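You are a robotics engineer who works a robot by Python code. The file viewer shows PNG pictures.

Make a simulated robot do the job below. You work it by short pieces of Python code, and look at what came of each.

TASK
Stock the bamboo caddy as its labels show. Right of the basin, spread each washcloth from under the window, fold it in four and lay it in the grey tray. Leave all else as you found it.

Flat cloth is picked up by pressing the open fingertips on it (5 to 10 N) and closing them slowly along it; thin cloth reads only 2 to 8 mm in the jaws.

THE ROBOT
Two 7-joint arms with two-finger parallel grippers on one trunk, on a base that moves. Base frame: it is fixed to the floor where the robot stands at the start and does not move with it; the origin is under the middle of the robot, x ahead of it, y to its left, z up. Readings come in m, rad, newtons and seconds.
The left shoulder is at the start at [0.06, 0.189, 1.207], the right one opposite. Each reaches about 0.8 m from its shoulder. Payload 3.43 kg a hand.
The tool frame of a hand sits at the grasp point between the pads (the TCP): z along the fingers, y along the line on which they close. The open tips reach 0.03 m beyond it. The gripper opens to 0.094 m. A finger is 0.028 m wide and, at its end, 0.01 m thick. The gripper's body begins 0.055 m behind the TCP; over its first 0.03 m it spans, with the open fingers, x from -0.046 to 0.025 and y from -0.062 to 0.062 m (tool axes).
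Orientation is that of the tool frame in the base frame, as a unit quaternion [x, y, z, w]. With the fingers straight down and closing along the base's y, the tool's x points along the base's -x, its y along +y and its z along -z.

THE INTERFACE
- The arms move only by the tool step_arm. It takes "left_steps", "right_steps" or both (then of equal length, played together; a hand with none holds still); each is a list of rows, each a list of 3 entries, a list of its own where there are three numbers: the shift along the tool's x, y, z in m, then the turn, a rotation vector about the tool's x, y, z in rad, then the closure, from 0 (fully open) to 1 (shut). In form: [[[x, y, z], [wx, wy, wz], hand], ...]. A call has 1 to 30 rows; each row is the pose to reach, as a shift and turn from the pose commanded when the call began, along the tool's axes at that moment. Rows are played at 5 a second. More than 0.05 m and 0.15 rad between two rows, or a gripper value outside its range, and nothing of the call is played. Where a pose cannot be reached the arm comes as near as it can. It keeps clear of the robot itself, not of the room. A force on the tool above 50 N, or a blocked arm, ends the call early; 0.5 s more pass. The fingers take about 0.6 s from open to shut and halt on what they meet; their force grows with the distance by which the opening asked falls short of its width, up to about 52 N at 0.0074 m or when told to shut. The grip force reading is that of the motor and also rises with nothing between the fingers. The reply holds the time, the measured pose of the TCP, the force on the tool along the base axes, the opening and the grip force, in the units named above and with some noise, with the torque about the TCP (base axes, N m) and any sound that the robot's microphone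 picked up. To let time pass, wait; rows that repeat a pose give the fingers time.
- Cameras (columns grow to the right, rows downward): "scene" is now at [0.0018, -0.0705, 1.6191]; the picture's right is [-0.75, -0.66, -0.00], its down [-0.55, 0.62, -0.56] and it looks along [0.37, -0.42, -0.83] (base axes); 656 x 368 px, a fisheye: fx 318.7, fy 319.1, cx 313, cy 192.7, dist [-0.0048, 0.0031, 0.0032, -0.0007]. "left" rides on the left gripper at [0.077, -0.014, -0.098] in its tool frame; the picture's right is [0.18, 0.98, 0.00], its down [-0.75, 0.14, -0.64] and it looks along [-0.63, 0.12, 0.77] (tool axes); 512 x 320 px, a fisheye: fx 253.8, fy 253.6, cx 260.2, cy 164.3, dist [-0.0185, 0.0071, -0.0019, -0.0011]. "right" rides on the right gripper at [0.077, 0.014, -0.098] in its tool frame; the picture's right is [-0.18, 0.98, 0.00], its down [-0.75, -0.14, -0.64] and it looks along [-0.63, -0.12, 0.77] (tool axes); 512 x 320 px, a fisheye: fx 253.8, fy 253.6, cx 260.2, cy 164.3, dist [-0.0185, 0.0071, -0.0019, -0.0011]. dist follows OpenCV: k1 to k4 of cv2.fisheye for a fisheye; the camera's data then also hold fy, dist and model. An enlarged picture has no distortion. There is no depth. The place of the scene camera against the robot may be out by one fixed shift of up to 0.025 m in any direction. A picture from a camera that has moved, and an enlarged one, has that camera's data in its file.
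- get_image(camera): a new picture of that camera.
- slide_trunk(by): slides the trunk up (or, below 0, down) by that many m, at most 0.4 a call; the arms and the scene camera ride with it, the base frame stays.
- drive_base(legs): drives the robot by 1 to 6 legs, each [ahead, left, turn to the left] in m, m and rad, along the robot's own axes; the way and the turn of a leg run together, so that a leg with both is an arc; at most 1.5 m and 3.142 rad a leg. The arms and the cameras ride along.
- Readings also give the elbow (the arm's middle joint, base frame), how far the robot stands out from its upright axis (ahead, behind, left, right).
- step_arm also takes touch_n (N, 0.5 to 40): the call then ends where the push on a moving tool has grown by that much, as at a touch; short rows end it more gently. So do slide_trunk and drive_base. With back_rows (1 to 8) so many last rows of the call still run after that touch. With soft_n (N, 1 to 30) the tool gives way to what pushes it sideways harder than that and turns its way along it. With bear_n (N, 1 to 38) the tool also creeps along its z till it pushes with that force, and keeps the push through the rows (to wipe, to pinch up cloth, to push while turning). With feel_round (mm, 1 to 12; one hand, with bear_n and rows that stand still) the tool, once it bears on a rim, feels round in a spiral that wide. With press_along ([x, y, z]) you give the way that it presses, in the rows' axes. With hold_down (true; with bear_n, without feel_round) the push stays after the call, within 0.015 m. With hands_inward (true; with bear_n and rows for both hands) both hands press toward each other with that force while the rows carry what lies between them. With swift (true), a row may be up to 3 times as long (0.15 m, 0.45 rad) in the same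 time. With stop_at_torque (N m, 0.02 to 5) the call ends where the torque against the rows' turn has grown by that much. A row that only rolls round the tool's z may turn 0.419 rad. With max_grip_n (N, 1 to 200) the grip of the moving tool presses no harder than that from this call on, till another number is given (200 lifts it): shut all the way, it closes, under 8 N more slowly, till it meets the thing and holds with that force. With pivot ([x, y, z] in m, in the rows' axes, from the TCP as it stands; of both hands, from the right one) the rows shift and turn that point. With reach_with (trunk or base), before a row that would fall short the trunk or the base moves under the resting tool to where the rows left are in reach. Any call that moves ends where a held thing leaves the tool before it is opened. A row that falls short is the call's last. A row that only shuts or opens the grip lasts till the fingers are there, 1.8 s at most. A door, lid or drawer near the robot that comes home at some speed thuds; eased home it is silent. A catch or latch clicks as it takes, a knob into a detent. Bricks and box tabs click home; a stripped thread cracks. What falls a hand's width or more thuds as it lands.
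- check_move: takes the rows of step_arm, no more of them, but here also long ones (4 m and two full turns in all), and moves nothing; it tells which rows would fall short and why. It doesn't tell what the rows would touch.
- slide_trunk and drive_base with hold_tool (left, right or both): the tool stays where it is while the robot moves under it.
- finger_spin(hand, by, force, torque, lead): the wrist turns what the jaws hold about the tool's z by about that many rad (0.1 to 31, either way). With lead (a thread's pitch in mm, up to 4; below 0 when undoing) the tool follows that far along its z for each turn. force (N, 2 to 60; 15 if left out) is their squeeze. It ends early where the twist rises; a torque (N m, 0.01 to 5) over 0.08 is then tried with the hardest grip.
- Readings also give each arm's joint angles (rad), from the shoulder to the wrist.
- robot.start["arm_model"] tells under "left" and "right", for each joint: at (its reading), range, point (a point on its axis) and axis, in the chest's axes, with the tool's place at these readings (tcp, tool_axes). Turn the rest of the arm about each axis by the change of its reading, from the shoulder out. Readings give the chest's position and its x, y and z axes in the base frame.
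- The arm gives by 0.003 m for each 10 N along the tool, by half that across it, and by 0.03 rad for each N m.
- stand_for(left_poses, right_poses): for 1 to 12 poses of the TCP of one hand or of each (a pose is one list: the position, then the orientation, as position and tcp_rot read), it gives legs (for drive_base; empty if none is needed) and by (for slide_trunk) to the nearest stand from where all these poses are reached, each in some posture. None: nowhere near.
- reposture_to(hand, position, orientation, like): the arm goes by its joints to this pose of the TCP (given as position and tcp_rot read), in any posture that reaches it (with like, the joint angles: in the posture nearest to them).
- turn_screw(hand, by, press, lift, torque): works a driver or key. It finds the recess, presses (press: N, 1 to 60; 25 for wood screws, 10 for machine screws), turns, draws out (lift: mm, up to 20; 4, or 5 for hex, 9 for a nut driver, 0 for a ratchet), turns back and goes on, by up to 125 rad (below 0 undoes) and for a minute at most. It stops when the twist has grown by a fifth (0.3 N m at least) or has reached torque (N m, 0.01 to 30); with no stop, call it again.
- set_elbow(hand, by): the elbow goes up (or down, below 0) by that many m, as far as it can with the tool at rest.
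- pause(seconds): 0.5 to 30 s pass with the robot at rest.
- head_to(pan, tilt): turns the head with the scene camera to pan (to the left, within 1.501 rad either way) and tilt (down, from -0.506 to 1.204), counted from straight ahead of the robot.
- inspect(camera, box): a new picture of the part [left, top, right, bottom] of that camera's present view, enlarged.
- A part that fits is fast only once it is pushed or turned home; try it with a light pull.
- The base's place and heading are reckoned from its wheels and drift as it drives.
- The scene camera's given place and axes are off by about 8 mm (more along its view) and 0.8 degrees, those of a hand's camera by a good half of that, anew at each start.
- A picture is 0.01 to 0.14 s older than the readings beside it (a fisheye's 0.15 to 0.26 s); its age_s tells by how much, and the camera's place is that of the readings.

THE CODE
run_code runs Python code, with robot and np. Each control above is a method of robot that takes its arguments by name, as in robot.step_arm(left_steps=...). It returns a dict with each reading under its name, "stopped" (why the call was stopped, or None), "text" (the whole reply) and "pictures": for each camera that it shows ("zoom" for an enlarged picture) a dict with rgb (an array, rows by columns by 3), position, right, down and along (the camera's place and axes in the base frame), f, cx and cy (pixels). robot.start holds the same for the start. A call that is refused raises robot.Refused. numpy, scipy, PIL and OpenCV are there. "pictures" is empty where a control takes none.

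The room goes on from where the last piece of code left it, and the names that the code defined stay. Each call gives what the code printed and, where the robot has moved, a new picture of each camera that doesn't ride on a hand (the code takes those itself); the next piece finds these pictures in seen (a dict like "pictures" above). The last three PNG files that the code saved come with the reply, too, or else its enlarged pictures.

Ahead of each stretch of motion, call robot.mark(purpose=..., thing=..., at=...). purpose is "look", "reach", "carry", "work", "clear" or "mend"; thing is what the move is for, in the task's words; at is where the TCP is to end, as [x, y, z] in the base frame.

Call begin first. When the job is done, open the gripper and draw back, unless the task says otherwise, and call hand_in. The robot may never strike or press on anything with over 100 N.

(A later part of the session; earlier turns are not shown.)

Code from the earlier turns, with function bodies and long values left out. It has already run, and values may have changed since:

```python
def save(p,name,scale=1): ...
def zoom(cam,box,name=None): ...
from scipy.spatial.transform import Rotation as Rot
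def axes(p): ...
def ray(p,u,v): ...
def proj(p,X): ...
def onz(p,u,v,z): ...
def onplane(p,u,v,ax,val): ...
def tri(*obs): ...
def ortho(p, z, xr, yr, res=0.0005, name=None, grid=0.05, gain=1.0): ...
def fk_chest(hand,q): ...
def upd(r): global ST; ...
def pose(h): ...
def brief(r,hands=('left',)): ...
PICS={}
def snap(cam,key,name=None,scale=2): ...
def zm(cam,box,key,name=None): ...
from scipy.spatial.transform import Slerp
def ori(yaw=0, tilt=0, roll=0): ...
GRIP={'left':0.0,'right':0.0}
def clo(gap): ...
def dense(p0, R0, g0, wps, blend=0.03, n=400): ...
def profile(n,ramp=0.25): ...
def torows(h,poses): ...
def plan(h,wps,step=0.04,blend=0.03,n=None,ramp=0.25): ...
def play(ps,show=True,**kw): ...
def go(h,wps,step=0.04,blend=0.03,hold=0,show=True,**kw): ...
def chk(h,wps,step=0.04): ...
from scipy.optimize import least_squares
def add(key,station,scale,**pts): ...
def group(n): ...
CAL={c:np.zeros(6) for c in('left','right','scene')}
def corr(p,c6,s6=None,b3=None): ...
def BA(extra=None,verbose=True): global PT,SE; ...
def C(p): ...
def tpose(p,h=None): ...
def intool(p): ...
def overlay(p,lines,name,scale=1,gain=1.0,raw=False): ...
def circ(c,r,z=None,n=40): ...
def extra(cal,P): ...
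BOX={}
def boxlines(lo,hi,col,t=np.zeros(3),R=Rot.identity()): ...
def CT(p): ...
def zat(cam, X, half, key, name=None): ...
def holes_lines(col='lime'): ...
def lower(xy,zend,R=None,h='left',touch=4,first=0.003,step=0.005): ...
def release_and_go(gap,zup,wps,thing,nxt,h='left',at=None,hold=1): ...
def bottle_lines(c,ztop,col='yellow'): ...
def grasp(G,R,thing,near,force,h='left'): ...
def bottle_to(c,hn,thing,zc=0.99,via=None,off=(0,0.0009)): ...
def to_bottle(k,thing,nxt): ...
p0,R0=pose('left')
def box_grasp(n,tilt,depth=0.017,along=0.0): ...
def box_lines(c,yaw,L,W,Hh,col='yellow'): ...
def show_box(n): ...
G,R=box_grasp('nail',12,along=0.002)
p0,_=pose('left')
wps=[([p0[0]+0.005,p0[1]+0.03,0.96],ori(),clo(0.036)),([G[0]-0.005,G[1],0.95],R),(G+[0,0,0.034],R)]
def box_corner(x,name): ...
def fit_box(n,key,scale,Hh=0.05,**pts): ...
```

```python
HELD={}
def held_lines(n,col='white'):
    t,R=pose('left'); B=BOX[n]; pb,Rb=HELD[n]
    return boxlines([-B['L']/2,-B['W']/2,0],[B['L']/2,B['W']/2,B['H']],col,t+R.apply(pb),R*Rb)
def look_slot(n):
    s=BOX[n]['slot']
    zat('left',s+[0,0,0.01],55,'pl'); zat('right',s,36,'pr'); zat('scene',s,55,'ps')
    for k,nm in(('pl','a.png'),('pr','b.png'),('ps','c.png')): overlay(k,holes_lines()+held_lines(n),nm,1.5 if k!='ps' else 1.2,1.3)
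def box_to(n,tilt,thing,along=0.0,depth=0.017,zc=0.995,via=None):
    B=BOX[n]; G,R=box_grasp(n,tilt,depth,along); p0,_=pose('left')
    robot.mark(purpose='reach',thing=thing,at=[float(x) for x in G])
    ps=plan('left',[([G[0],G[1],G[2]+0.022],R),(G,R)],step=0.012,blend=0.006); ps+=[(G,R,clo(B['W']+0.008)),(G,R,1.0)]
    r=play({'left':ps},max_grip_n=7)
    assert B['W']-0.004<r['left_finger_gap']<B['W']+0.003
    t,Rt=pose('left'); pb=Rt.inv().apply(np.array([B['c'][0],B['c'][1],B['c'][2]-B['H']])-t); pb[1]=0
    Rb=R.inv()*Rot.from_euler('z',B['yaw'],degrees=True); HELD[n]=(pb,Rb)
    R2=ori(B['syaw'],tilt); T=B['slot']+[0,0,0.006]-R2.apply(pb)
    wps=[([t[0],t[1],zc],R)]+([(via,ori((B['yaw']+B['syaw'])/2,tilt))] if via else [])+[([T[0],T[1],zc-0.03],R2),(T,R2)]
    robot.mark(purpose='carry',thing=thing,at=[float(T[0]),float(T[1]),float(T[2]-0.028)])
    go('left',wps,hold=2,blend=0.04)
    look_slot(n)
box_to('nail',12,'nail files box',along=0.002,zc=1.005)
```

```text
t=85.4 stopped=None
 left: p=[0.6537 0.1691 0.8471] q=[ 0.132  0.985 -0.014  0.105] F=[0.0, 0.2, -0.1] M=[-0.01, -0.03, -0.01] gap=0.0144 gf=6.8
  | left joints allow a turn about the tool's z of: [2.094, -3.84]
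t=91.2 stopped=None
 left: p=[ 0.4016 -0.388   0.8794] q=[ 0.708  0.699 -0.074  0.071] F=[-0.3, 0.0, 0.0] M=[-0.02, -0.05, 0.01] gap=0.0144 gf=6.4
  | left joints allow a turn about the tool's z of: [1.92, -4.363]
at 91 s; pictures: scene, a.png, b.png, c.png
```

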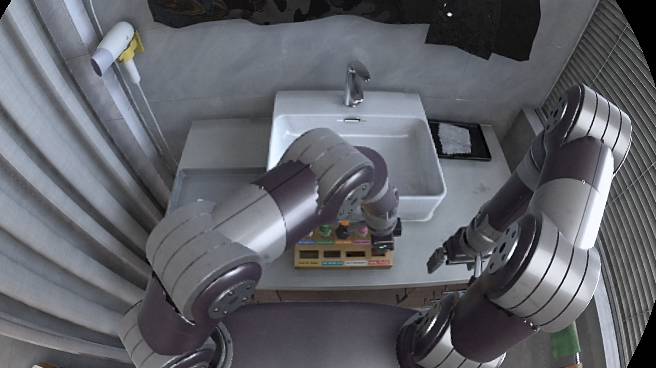

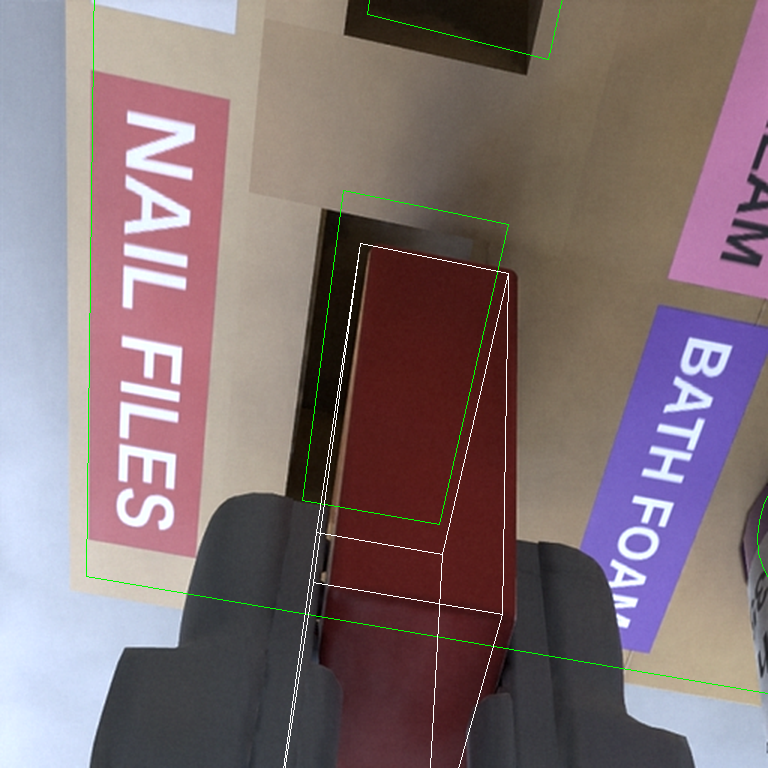

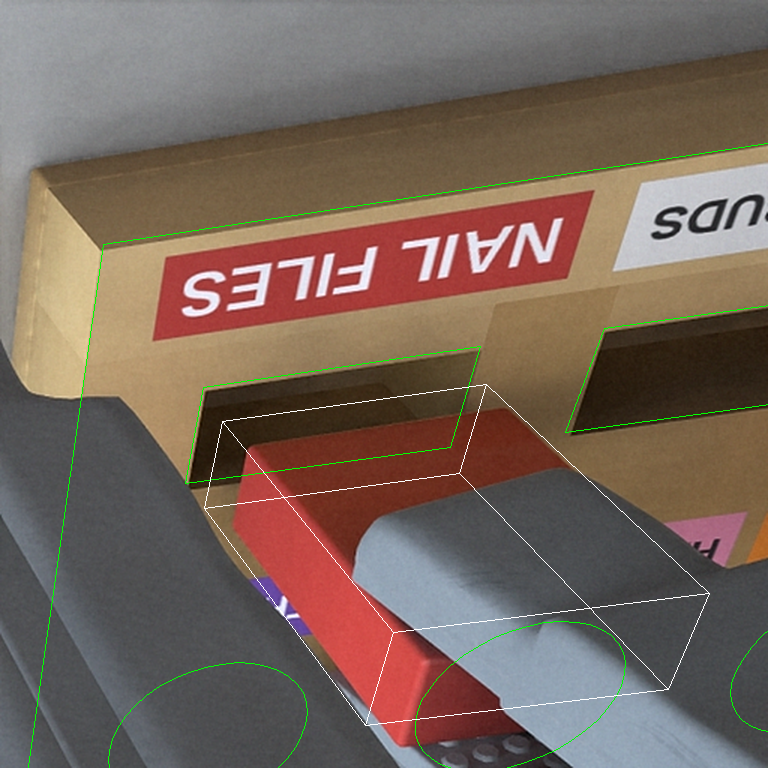

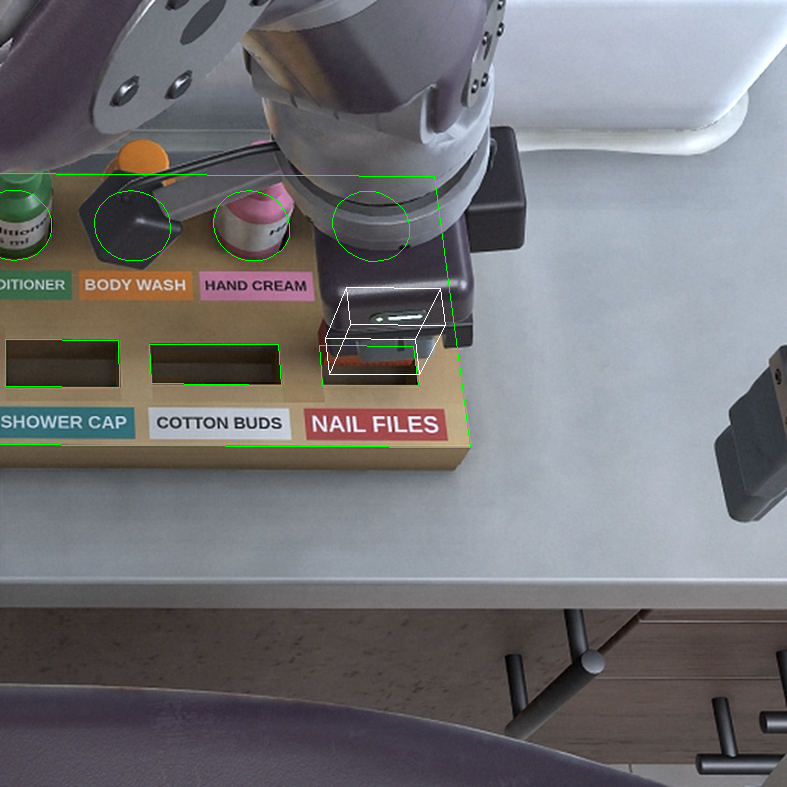

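```python
def fit_held(n,obs):
    B=BOX[n]; t,R=pose('left'); pb,Rb=HELD[n]; P0=t+R.apply(pb); R0=R*Rb; keys=list(obs)
    def corner(x,name):
        loc=np.array([-B['L']/2 if name[0]=='F' else B['L']/2, B['W']/2 if name[1]=='L' else -B['W']/2, 0 if name.endswith('b') else B['H']])
        return P0+x[:3]+(Rot.from_rotvec(x[3:6])*R0).apply(loc)
    def cam(x,i):
        p=PICS[keys[i]]; return corr(p,CAL[p['cam']],x[6+6*i:12+6*i])
    def res(x):
        out=[x[:3]/0.004,x[3:6]/0.03]
        for i,k in enumerate(keys):
            sc,pts=obs[k]; q=cam(x,i); s=x[6+6*i:12+6*i]
            out.append(s/(np.r_[[0.003]*3,[0.006]*3] if PICS[k]['cam']=='left' else np.r_[[0.001]*3,[0.002]*3]))
            for nm,uv in pts.items():
                X=PT[nm] if nm in PT else corner(x,nm)
                out.append((proj(q,X)-(np.array(uv)+0.5)/sc+0.5)/1.5)
        return np.concatenate(out)
    s=least_squares(res,np.zeros(6+6*len(keys)),x_scale=0.003); x=s.x
    print('box shift',x[:3],'rot deg',np.degrees(x[3:6]),'max res',np.abs(s.fun).max().round(1),'rms',np.sqrt((s.fun**2).mean()).round(2)); 
    for i,k in enumerate(keys): print(k,x[6+6*i:12+6*i])
    Pb=P0+x[:3]; Rw=Rot.from_rotvec(x[3:6])*R0
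    dR=Rot.from_euler('z',B['syaw'],degrees=True)*Rw.inv()
    print('bottom - slot',Pb-B['slot'],'turn needed deg',np.degrees(dR.as_rotvec()))
    return Pb,dR
Pb,dR=fit_held('nail',{'pl':(1.5,dict(nail_FL=(322,209),buds_FR=(344,35),buds_BR=(527,74),cad_FR=(69,590),FRb=(367,248),FLb=(518,271),FL=(518,621))),
 'pr':(1.5,dict(nail_FR=(204,391),nail_FL=(481,349),nail_BR=(189,488),cad_FR=(103,249),buds_FR=(605,332),buds_BR=(567,435),BRb=(248,446),FRb=(507,405),BLb=(232,526),BR=(421,658),BL=(399,749)))})
```

```text
box shift [0.0027 0.003  0.0014] rot deg [-0.355  -0.0021  0.8598] max res 1.7 rms 0.66
pl [ 0.0016  0.0014 -0.0017 -0.0016 -0.0037 -0.0008]
pr [-0.0008 -0.0004  0.0004  0.0002  0.0008 -0.0007]
bottom - slot [0.0041 0.0024 0.0077] turn needed deg [ 0.1229 -0.1638 -0.9788]
at 91 s; pictures: none, as the robot has not moved
```

```python
def correct(n,Pb,dR,gap=0.0025,rot=True):
    t,R=pose('left'); tgt=BOX[n]['slot']+[0,0,gap]
    if not rot: dR=Rot.identity()
    T=tgt+dR.apply(t-Pb); R2=dR*R
    ps=[(t+(T-t)*a,Slerp([0,1],Rot.concatenate([R,R2]))(a),GRIP['left']) for a in (0.5,1,1)]
    return play({'left':ps})
correct('nail',Pb,dR)
def look2(n):
    s=BOX[n]['slot']; zat('left',s+[0,0.01,0.0],42,'pl'); zat('right',s,30,'pr')
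    for k,nm in(('pl','a.png'),('pr','b.png')): overlay(k,[],nm,1.5,1.3)
look2('nail')
```

```text
t=91.9 stopped=None
 left: p=[ 0.3973 -0.3905  0.8741] q=[ 0.713  0.694 -0.072  0.071] F=[-0.4, 0.3, -0.4] M=[-0.05, -0.07, 0.01] gap=0.0144 gf=6.4
  | left joints allow a turn about the tool's z of: [1.92, -4.363]
at 92 s; pictures: scene, a.png, b.png
```

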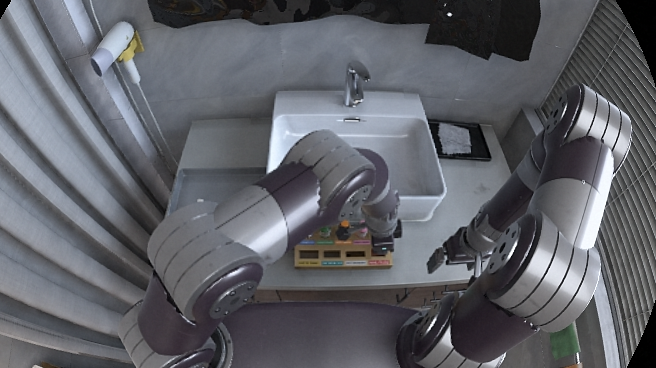

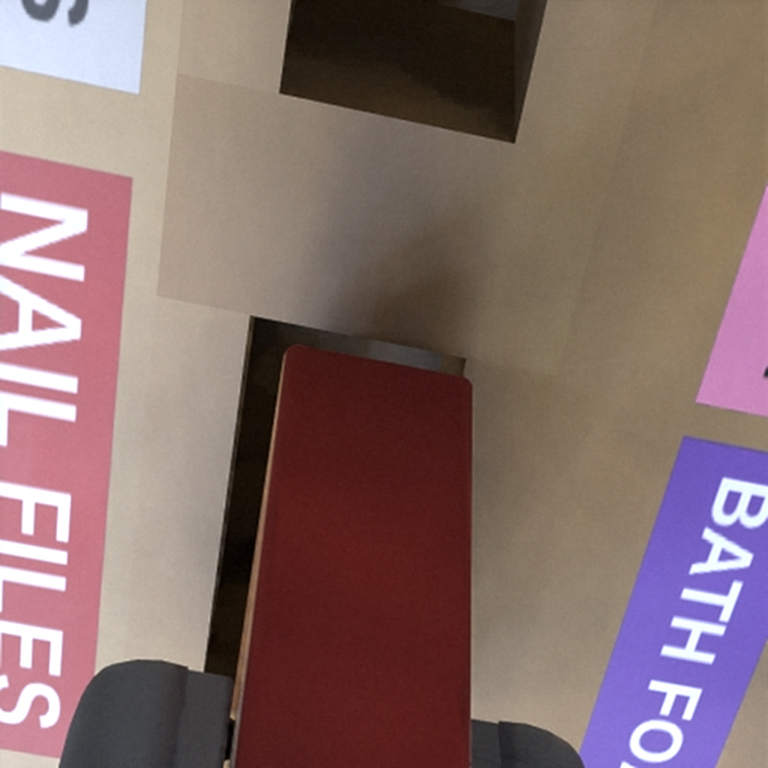

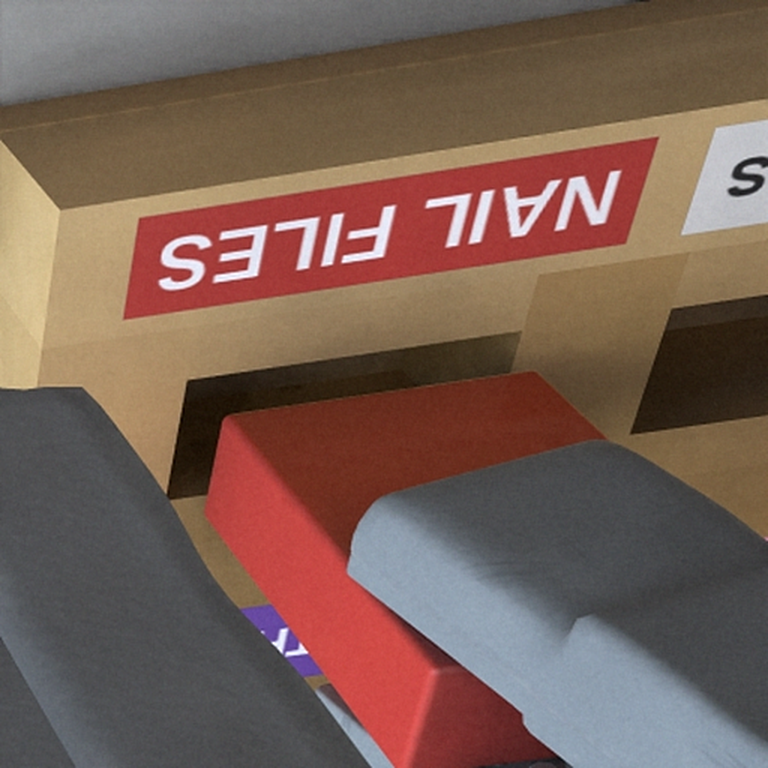

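```python
Pb,dR=fit_held('nail',{'pl':(1.5,dict(nail_FL=(250,315),nail_BL=(465,358),buds_FR=(279,93),buds_BR=(515,143),FRb=(285,344),FLb=(472,378))),
 'pr':(1.5,dict(nail_FR=(188,380),nail_FL=(521,331),nail_BR=(168,499),cad_FR=(62,210),buds_FR=(671,309),buds_BR=(630,434),BRb=(224,415),FRb=(536,369),BLb=(204,513),BR=(437,671)))})
```

```text
box shift [0.0043 0.0045 0.0032] rot deg [-0.9487  1.1471  0.4098] max res 1.8 rms 0.8
pl [ 0.0031  0.0028  0.0004  0.0009 -0.0011  0.0004]
pr [-0.001  -0.0002  0.0001  0.0001  0.0009 -0.0017]
bottom - slot [0.0016 0.0015 0.0041] turn needed deg [ 0.5624 -1.0597  0.2629]
at 92 s; pictures: none, as the robot has not moved
```

```python
p0,R0=pose('left')
r=lower([p0[0]-0.0015,p0[1]-0.0013],0.846,R0,first=0.001,step=0.004,touch=3)
look2('nail')
```

```text
t=94.2 stopped=stopped in row 8 (left hand): the force on the tool changed by as much as was asked; the commanded pose now lies on the row's line, as far along as the tool got
 left: p=[ 0.3959 -0.3918  0.8505] q=[ 0.713  0.694 -0.072  0.072] F=[0.6, 0.0, -0.3] M=[-0.01, -0.07, 0.02] gap=0.0144 gf=6.8
  | left joints allow a turn about the tool's z of: [1.92, -4.363] | stopped in row 8 (left hand): the force on the tool changed by as much as was asked; the commanded pose now lies on the row's line, as far along as the tool got
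at 94 s; pictures: scene, a.png, b.png
```

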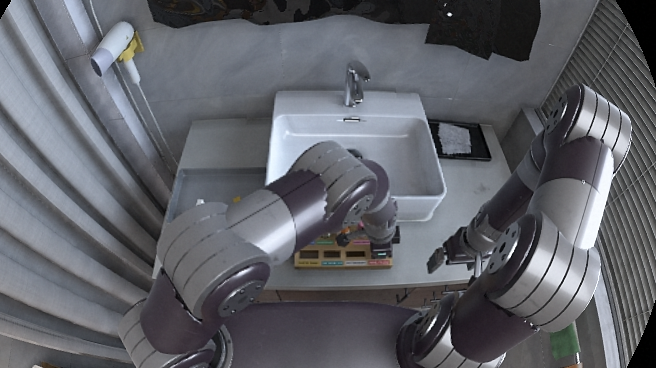

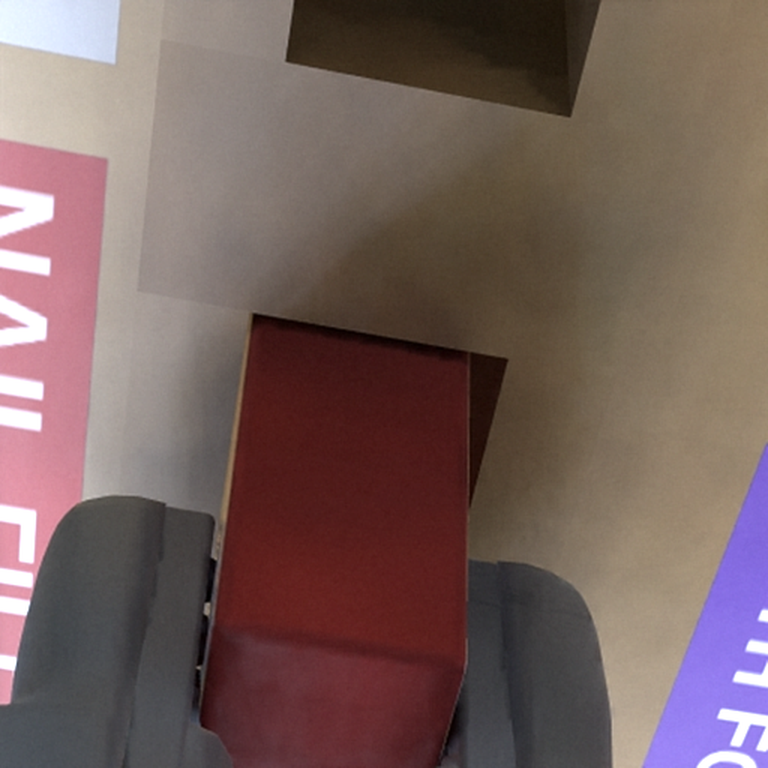

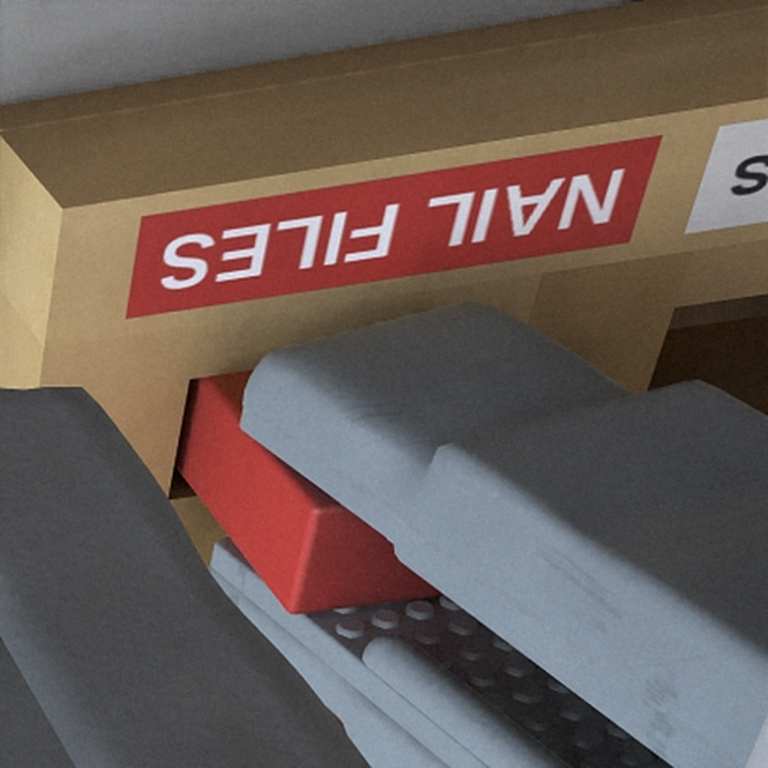

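```python
def to_box(n,tilt,thing,nxt,along=0.002,rel=0.028,gap=0.036):
    G,R=box_grasp(n,tilt,along=along); p0,R0=pose('left')
    wps=[([p0[0]+0.005,p0[1]+0.03,0.955],R0,clo(gap)),([G[0]-0.005,G[1],0.95],R),(G+[0,0,0.036],R)]
    release_and_go(rel,0.91,wps,thing,nxt,at=G)
    show_box(n)
to_box('buds',12,'nail files box','cotton buds box')
```

```text
t=99.4 stopped=None
 left: p=[0.5333 0.1179 0.8786] q=[ 0.058  0.993 -0.009  0.101] F=[-0.2, -0.3, 0.0] M=[0.04, -0.04, 0.0] gap=0.0343 gf=0.0
  | left joints allow a turn about the tool's z of: [2.269, -4.363]
at 99 s; pictures: scene, a.png
```

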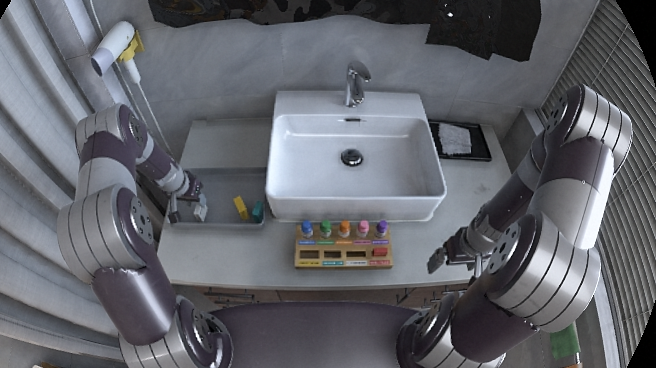

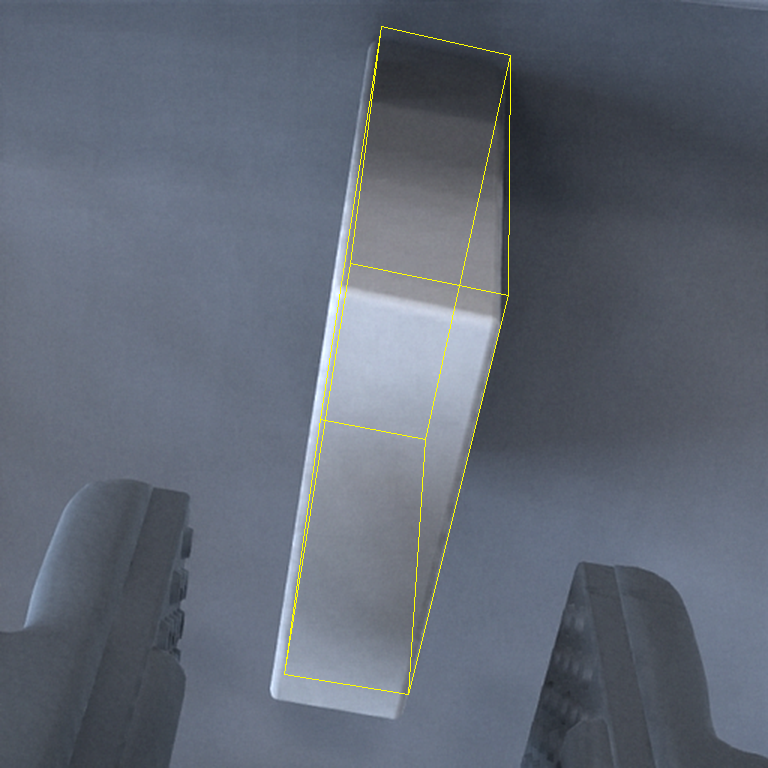

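```python
fit_box('buds','h',1.5,Hh=0.0515,FRb=(371,38),FLb=(502,64),FR=(336,283),FL=(499,317),BR=(269,698),BL=(401,720))
OFF=np.array([-0.003,-0.0028,-0.002])
def box_to(n,tilt,thing,along=0.0,depth=0.017,zc=0.995,via=None):
    B=BOX[n]; G,R=box_grasp(n,tilt,depth,along); p0,_=pose('left')
    robot.mark(purpose='reach',thing=thing,at=[float(x) for x in G])
    ps=plan('left',[([G[0],G[1],G[2]+0.022],R),(G,R)],step=0.012,blend=0.006); ps+=[(G,R,clo(B['W']+0.008)),(G,R,1.0)]
    r=play({'left':ps},max_grip_n=7)
    assert B['W']-0.004<r['left_finger_gap']<B['W']+0.003
    t,Rt=pose('left'); pb=Rt.inv().apply(np.array([B['c'][0],B['c'][1],B['c'][2]-B['H']])-t); pb[1]=0
    Rb=R.inv()*Rot.from_euler('z',B['yaw'],degrees=True); HELD[n]=(pb,Rb)
    R2=ori(B['syaw']-0.4,tilt); T=B['slot']+[0,0,0.006]+OFF-R2.apply(pb)
    wps=[([t[0],t[1],zc],R)]+([(via,ori((B['yaw']+B['syaw'])/2,tilt))] if via else [])+[([T[0],T[1],zc-0.025],R2),(T,R2)]
    robot.mark(purpose='carry',thing=thing,at=[float(T[0]),float(T[1]),float(T[2]-0.028)])
    go('left',wps,hold=2,blend=0.04)
    look2(n)
def look2(n):
    B=BOX[n]; s=B['slot']; zat('left',s+[0,B['sL']/2-0.01,0.0],45,'pl'); zat('right',s,36,'pr')
    for k,nm in(('pl','a.png'),('pr','b.png')): overlay(k,[],nm,1.5,1.3)
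box_to('buds',12,'cotton buds box',along=0.002,zc=0.97,via=[0.45,-0.09,0.97])
```

```text
[ 0.5376  0.1169 -6.6586  0.7818  0.0506  0.0147  0.0514] [-0.1 -0.9  0.4  0.6 -0.5  0.4  0.1 -0.   1.  -0.  -0.8 -0.4  0.3  1.   0.5 -0. ]
t=102.0 stopped=None
 left: p=[0.5337 0.1182 0.8475] q=[ 0.057  0.993 -0.005  0.105] F=[-0.2, 0.3, -0.1] M=[-0.04, -0.04, 0.01] gap=0.0144 gf=5.7
  | left joints allow a turn about the tool's z of: [2.269, -4.712]
t=106.1 stopped=None
 left: p=[ 0.3966 -0.3295  0.8766] q=[ 0.713  0.694 -0.073  0.071] F=[-0.5, -0.3, 0.1] M=[0.0, -0.06, 0.02] gap=0.0144 gf=5.7
  | left joints allow a turn about the tool's z of: [1.745, -5.061]
at 106 s; pictures: scene, a.png, b.png
```

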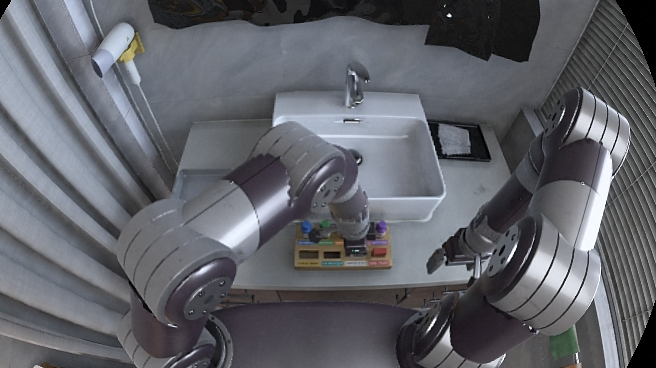

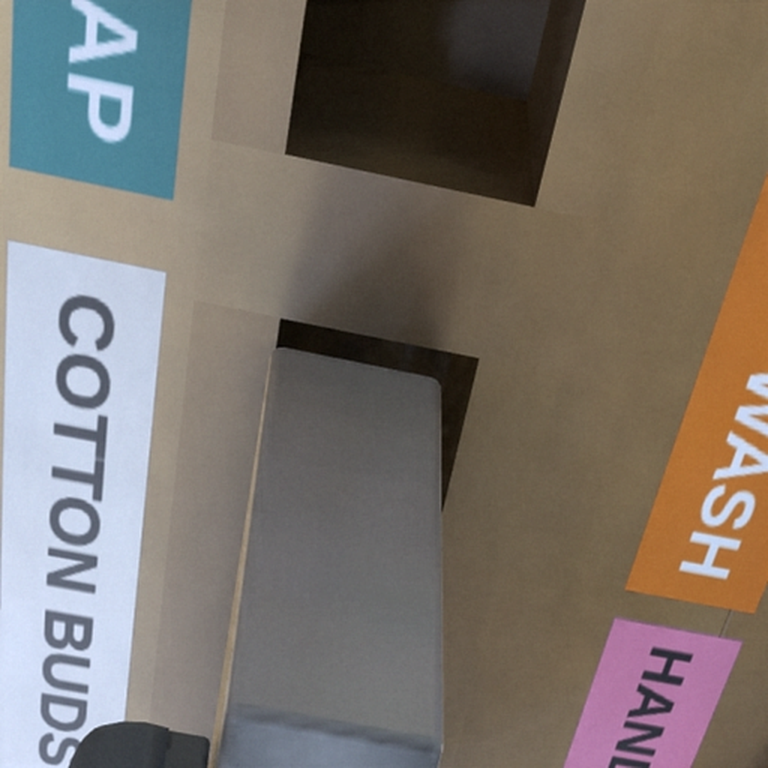

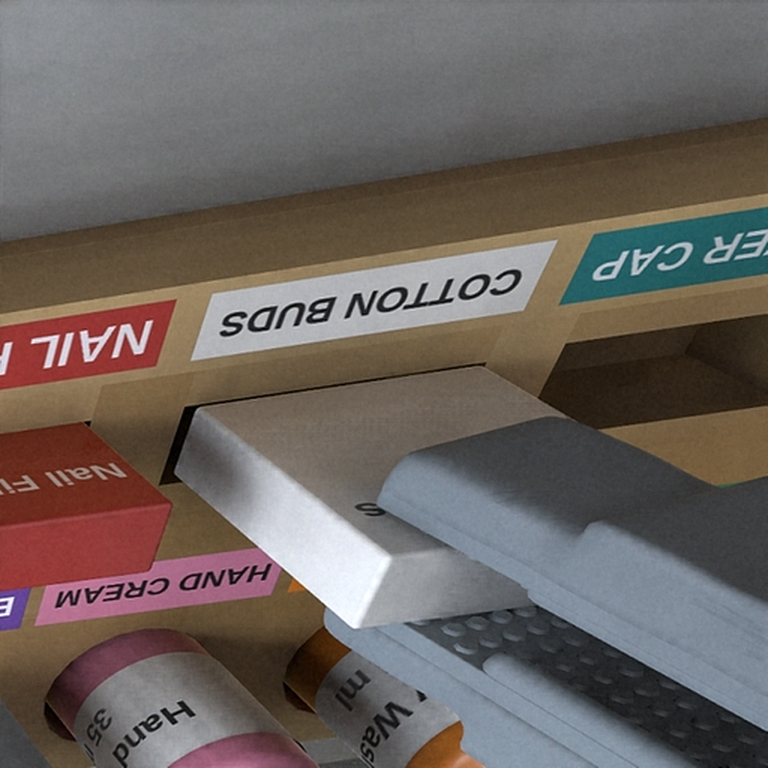

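```python
BOX['buds']['L']=0.050
Pb,dR=fit_held('buds',{'pl':(1.5,dict(buds_FL=(280,318),buds_BL=(479,358),cap_FR=(285,154),cap_BR=(535,207),FRb=(273,346),FLb=(442,379))),
 'pr':(1.5,dict(buds_FR=(185,407),buds_FL=(485,364),buds_BR=(160,485),cap_FR=(566,345),BRb=(197,407),FRb=(486,366),BLb=(173,473),BR=(387,552),BL=(355,630)))})
```

```text
box shift [ 0.0026  0.0029 -0.0016] rot deg [-0.4053 -0.5993  0.4062] max res 1.2 rms 0.52
pl [ 0.0016  0.0028 -0.0001 -0.0007 -0.001  -0.0002]
pr [-0.0001 -0.0002 -0.0002 -0.0001  0.0003 -0.0003]
bottom - slot [-0.0018 -0.0002  0.0018] turn needed deg [0.0891 0.6027 0.27  ]
at 106 s; pictures: none, as the robot has not moved
```

```python
p0,R0=pose('left')
r=lower([p0[0]+0.0017,p0[1]+0.0002],0.846,R0,first=0.0,step=0.004,touch=3)
look2('buds')
if r['left_position'][2]<0.856: to_box('soap',12,'cotton buds box','guest soap box',gap=0.038)
```

```text
t=108.4 stopped=stopped in row 9 (left hand): the force on the tool changed by as much as was asked; the commanded pose now lies on the row's line, as far along as the tool got
 left: p=[ 0.3984 -0.3293  0.8543] q=[ 0.712  0.695 -0.073  0.071] F=[0.1, -0.2, -0.3] M=[0.01, 0.0, -0.01] gap=0.0144 gf=5.2
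  | left joints allow a turn about the tool's z of: [1.745, -5.236] | stopped in row 9 (left hand): the force on the tool changed by as much as was asked; the commanded pose now lies on the row's line, as far along as the tool got
t=115.0 stopped=None
 left: p=[ 0.5395 -0.0096  0.8801] q=[-0.245  0.964  0.023  0.099] F=[0.0, 0.4, 0.0] M=[-0.05, -0.01, -0.01] gap=0.0374 gf=0.1
  | left joints allow a turn about the tool's z of: [4.887, -2.269]
at 115 s; pictures: scene, b.png, a.png
```

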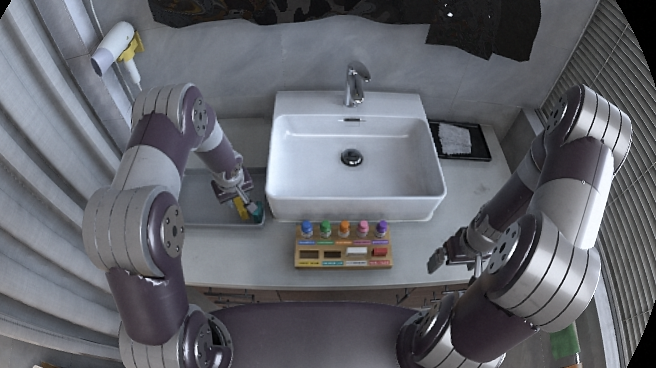

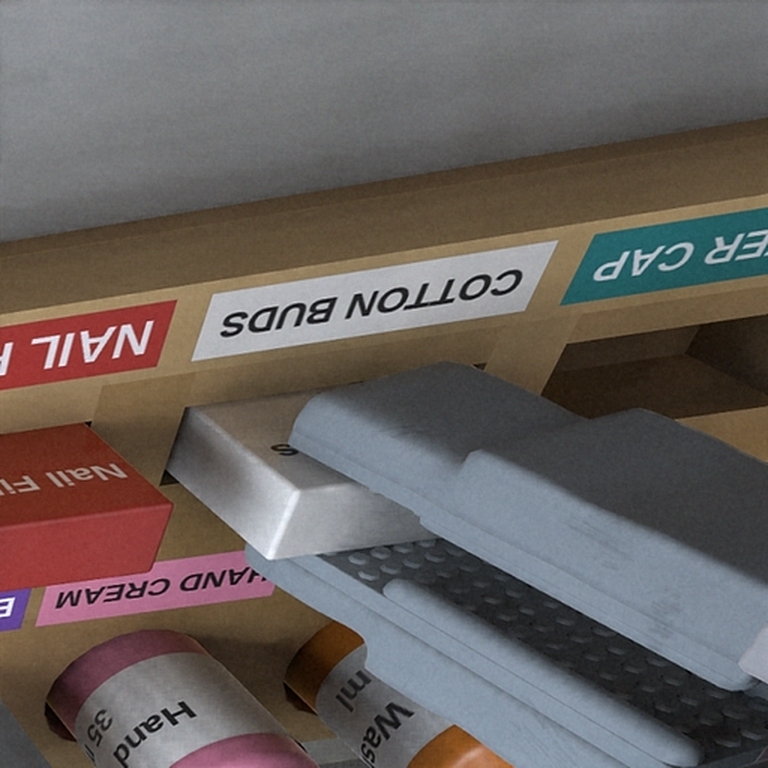

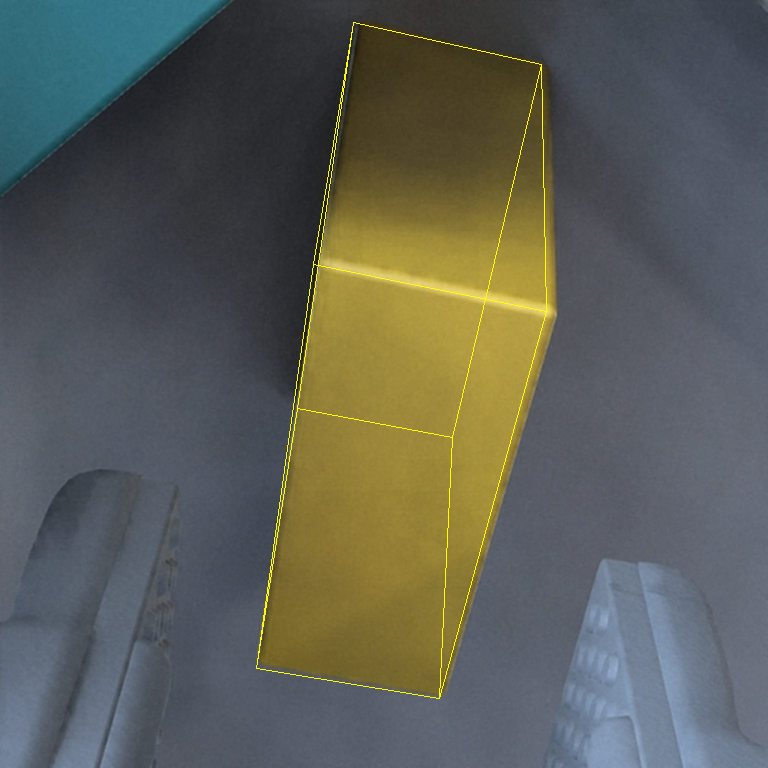

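```python
fit_box('soap','h',1.5,Hh=0.0515,FRb=(359,23),FLb=(549,64),FR=(318,259),FL=(558,312),BR=(259,665),BL=(446,698))
OFF=np.array([-0.0018,-0.0026,-0.0005])
box_to('soap',12,'guest soap box',along=0.002,zc=0.965,via=[0.45,-0.09,0.965])
```

```text
[ 0.543  -0.0075 28.0131  0.7816  0.0493  0.0217  0.0504] [-0.6 -0.9  0.6  0.7  0.6  0.9 -0.5 -0.7 -0.1  0.2 -0.  -0.2  0.1  0.   0.5 -0.3]
t=117.3 stopped=None
 left: p=[ 0.5394 -0.0096  0.8466] q=[-0.24   0.965  0.027  0.103] F=[-0.1, 0.1, -0.2] M=[-0.02, -0.03, 0.0] gap=0.0215 gf=9.5
  | left joints allow a turn about the tool's z of: [5.411, -2.269]
t=123.3 stopped=None
 left: p=[ 0.4004 -0.2034  0.8786] q=[ 0.712  0.695 -0.074  0.073] F=[-0.1, 0.0, -0.9] M=[-0.01, -0.03, 0.01] gap=0.0215 gf=10.0
  | left joints allow a turn about the tool's z of: [4.538, -3.142]
at 123 s; pictures: scene, a.png, b.png
```

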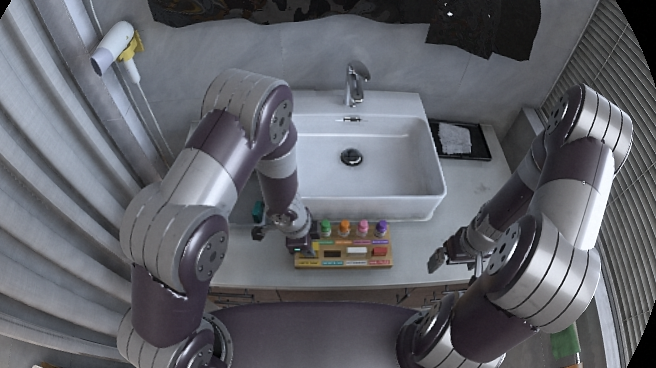

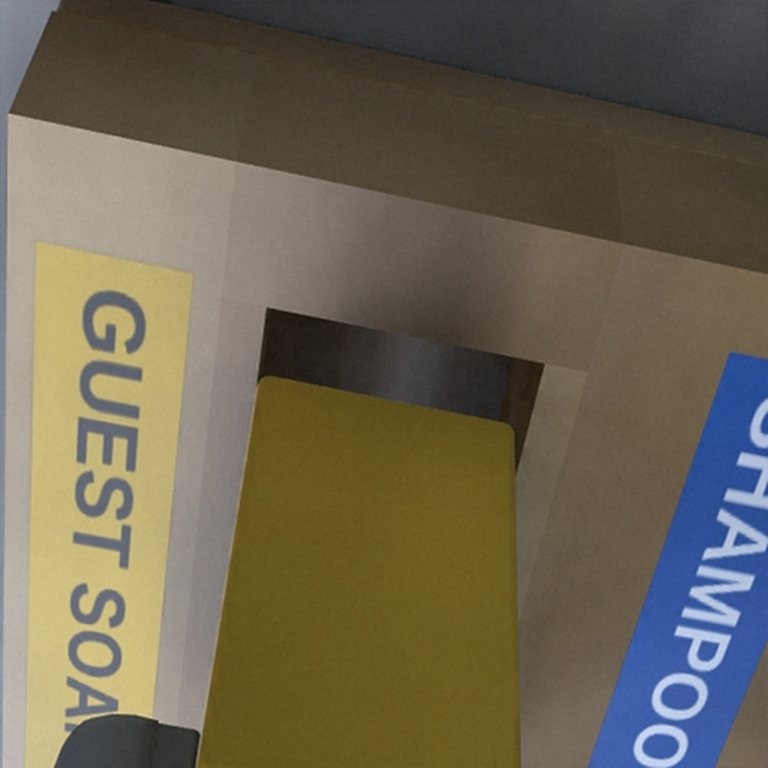

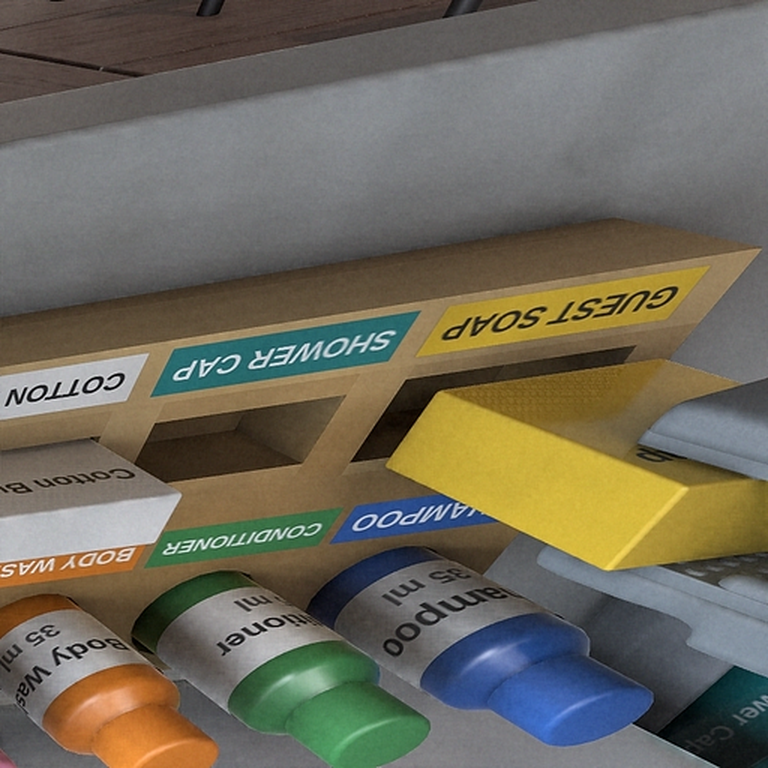

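```python
Pb,dR=fit_held('soap',{'pl':(1.5,dict(soap_FL=(267,307),soap_BL=(544,364),cad_FL=(9,113),FRb=(259,374),FLb=(515,425))),
 'pr':(1.5,dict(soap_FR=(407,378),soap_FL=(638,345),soap_BR=(349,462),cap_FR=(156,423),cap_FL=(346,395),cap_BL=(303,463),cad_FL=(762,249),BRb=(440,390),FRb=(666,358),BLb=(385,467),BR=(687,486),BL=(611,572)))})
```

```text
box shift [0.0012 0.0015 0.002 ] rot deg [-0.2094 -0.3087  0.8558] max res 1.5 rms 0.49
pl [-0.0001  0.0019 -0.0005  0.0009  0.0006  0.002 ]
pr [ 0.0004  0.0002 -0.0005 -0.0003  0.     -0.0011]
bottom - slot [-0.001  -0.0003  0.008 ] turn needed deg [ 0.137   0.373  -0.3482]
at 123 s; pictures: none, as the robot has not moved
```

```python
p0,R0=pose('left')
r=lower([p0[0]+0.0011,p0[1]+0.0003],0.845,R0,first=0.002,step=0.004,touch=3)
look2('soap')
def boxpts(lo,hi,d=0.004):
    g=[np.linspace(a,b,max(2,int((b-a)/d)+1)) for a,b in zip(lo,hi)]
    return np.array(np.meshgrid(*g)).reshape(3,-1).T
def hand_pts(gap):
    g=gap/2
    P=[boxpts([-0.025,-0.052,-0.11],[0.025,0.052,-0.055]),boxpts([-0.046,-0.03,-0.11],[-0.025,0.03,-0.055]),boxpts([0.06,-0.034,-0.125],[0.10,0.034,-0.08])]
    for s in(-1,1):
        a,b=sorted([s*g,s*(g+0.010)]); P.append(boxpts([-0.014,a,0.004],[0.014,b,0.032],0.002))
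        a,b=sorted([s*g,s*(g+0.015)]); P.append(boxpts([-0.015,a,-0.055],[0.015,b,0.004],0.003))
    return np.concatenate(P)
def basin_dist(P):
    r=0.025; dx=np.maximum(0.513+r-P[:,0],0); dy=np.maximum(np.maximum(P[:,1]-(-0.090-r),(-0.60+r)-P[:,1]),0)
    dh=np.maximum(np.hypot(dx,dy)-r,0); dz=np.maximum(P[:,2]-0.908,0); return np.hypot(dh,dz)
for tilt in(20,25,30,35):
  for along in(-0.005,0.0,0.003):
    G,R=box_grasp('cap',tilt,0.0135,along); P=G+R.apply(hand_pts(0.028))
    print(tilt,along,G,'basin',basin_dist(P).min().round(4),'lowest',P[:,2].min().round(4))
```

```text
t=125.6 stopped=stopped in row 9 (left hand): the force on the tool changed by as much as was asked; the commanded pose now lies on the row's line, as far along as the tool got
 left: p=[ 0.4019 -0.2028  0.8497] q=[ 0.712  0.695 -0.074  0.073] F=[-0.2, -0.1, -0.5] M=[0.01, -0.04, 0.01] gap=0.0215 gf=9.7
  | left joints allow a turn about the tool's z of: [4.538, -3.316] | stopped in row 9 (left hand): the force on the tool changed by as much as was asked; the commanded pose now lies on the row's line, as far along as the tool got
20 -0.005 [ 0.5157 -0.0572  0.8499] basin 0.004 lowest 0.815
20 0.0 [ 0.5206 -0.0584  0.8499] basin 0.0015 lowest 0.815
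20 0.003 [ 0.5235 -0.0592  0.8499] basin 0.0 lowest 0.815
25 -0.005 [ 0.5134 -0.0566  0.8496] basin 0.0041 lowest 0.8147
25 0.0 [ 0.5182 -0.0578  0.8496] basin 0.0023 lowest 0.8147
25 0.003 [ 0.5212 -0.0586  0.8496] basin 0.0012 lowest 0.8147
30 -0.005 [ 0.5112 -0.056   0.849 ] basin 0.0043 lowest 0.8143
30 0.0 [ 0.516  -0.0572  0.849 ] basin 0.0025 lowest 0.8143
30 0.003 [ 0.5189 -0.058   0.849 ] basin 0.0017 lowest 0.8143
35 -0.005 [ 0.509  -0.0554  0.8482] basin 0.0045 lowest 0.814
35 0.0 [ 0.5139 -0.0567  0.8482] basin 0.0026 lowest 0.814
35 0.003 [ 0.5168 -0.0574  0.8482] basin 0.0018 lowest 0.814
at 126 s; pictures: scene, a.png, b.png
```

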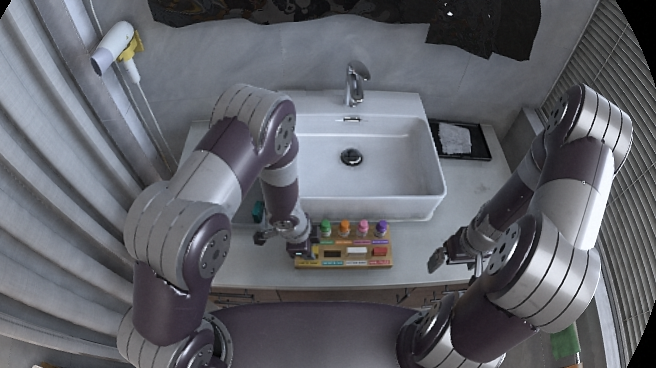

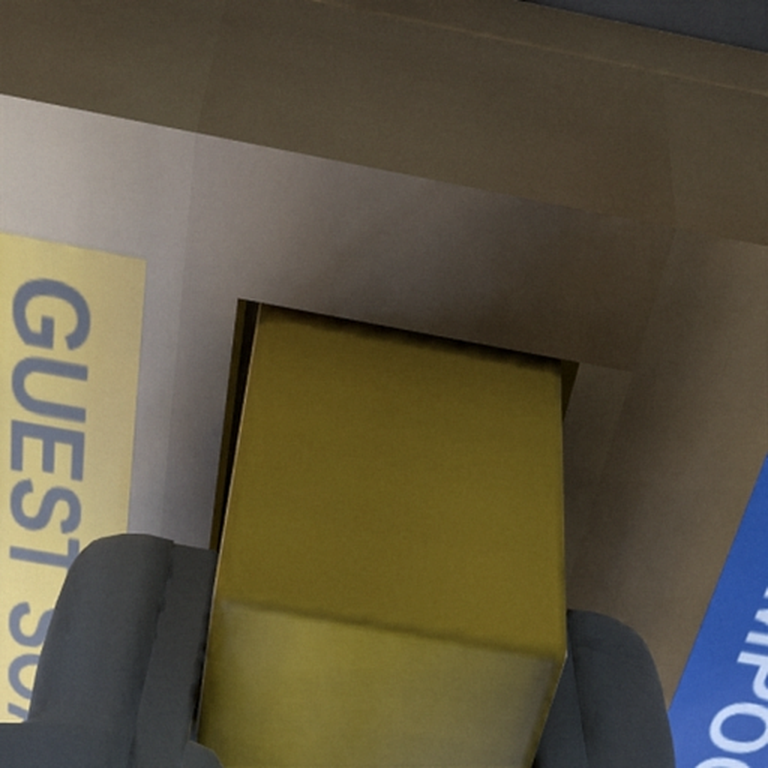

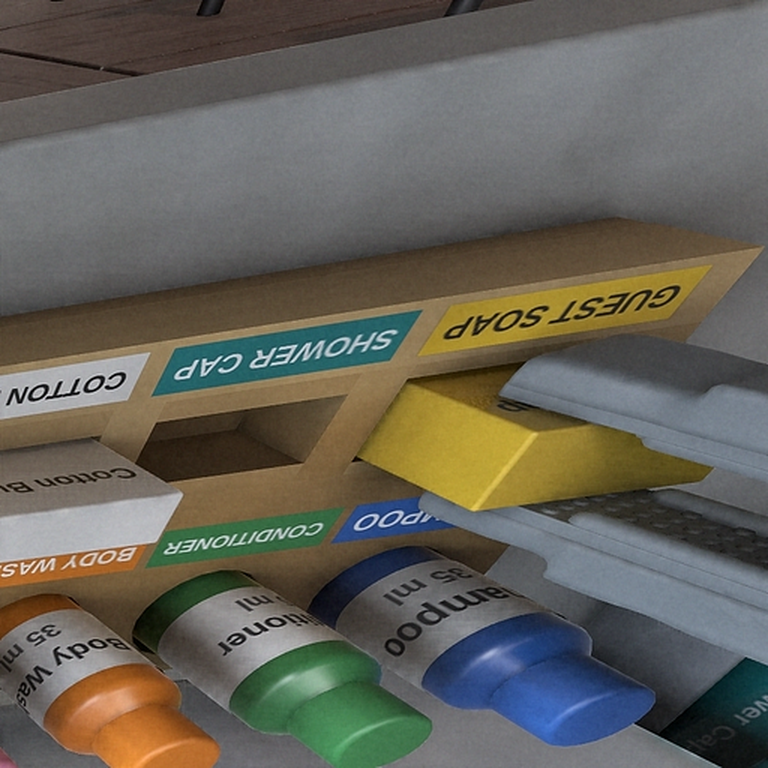

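```python
G,R=box_grasp('cap',28,0.0125,-0.007); print(G,basin_dist(G+R.apply(hand_pts(0.028))).min())
p0,R0=pose('left')
wps=[([p0[0]+0.005,p0[1]+0.025,0.92],R0,clo(0.030)),(G+[-0.02,0.005,0.06],R),(G+[-0.006,0.0015,0.028],R)]
release_and_go(0.032,0.905,wps,'guest soap box','shower cap box',at=G)
show_box('cap'); zat('scene',BOX['cap']['c']+[0,0,0.03],40,'ps','b.png');
```

```text
[ 0.5101 -0.0557  0.8503] 0.005104232903557732
t=130.6 stopped=None
 left: p=[ 0.5039 -0.054   0.8795] q=[ 0.125  0.962 -0.03   0.239] F=[0.0, -0.2, -0.3] M=[0.01, -0.02, 0.02] gap=0.0293 gf=0.0
  | left joints allow a turn about the tool's z of: [3.491, -2.967]
at 131 s; pictures: scene, a.png, b.png
```

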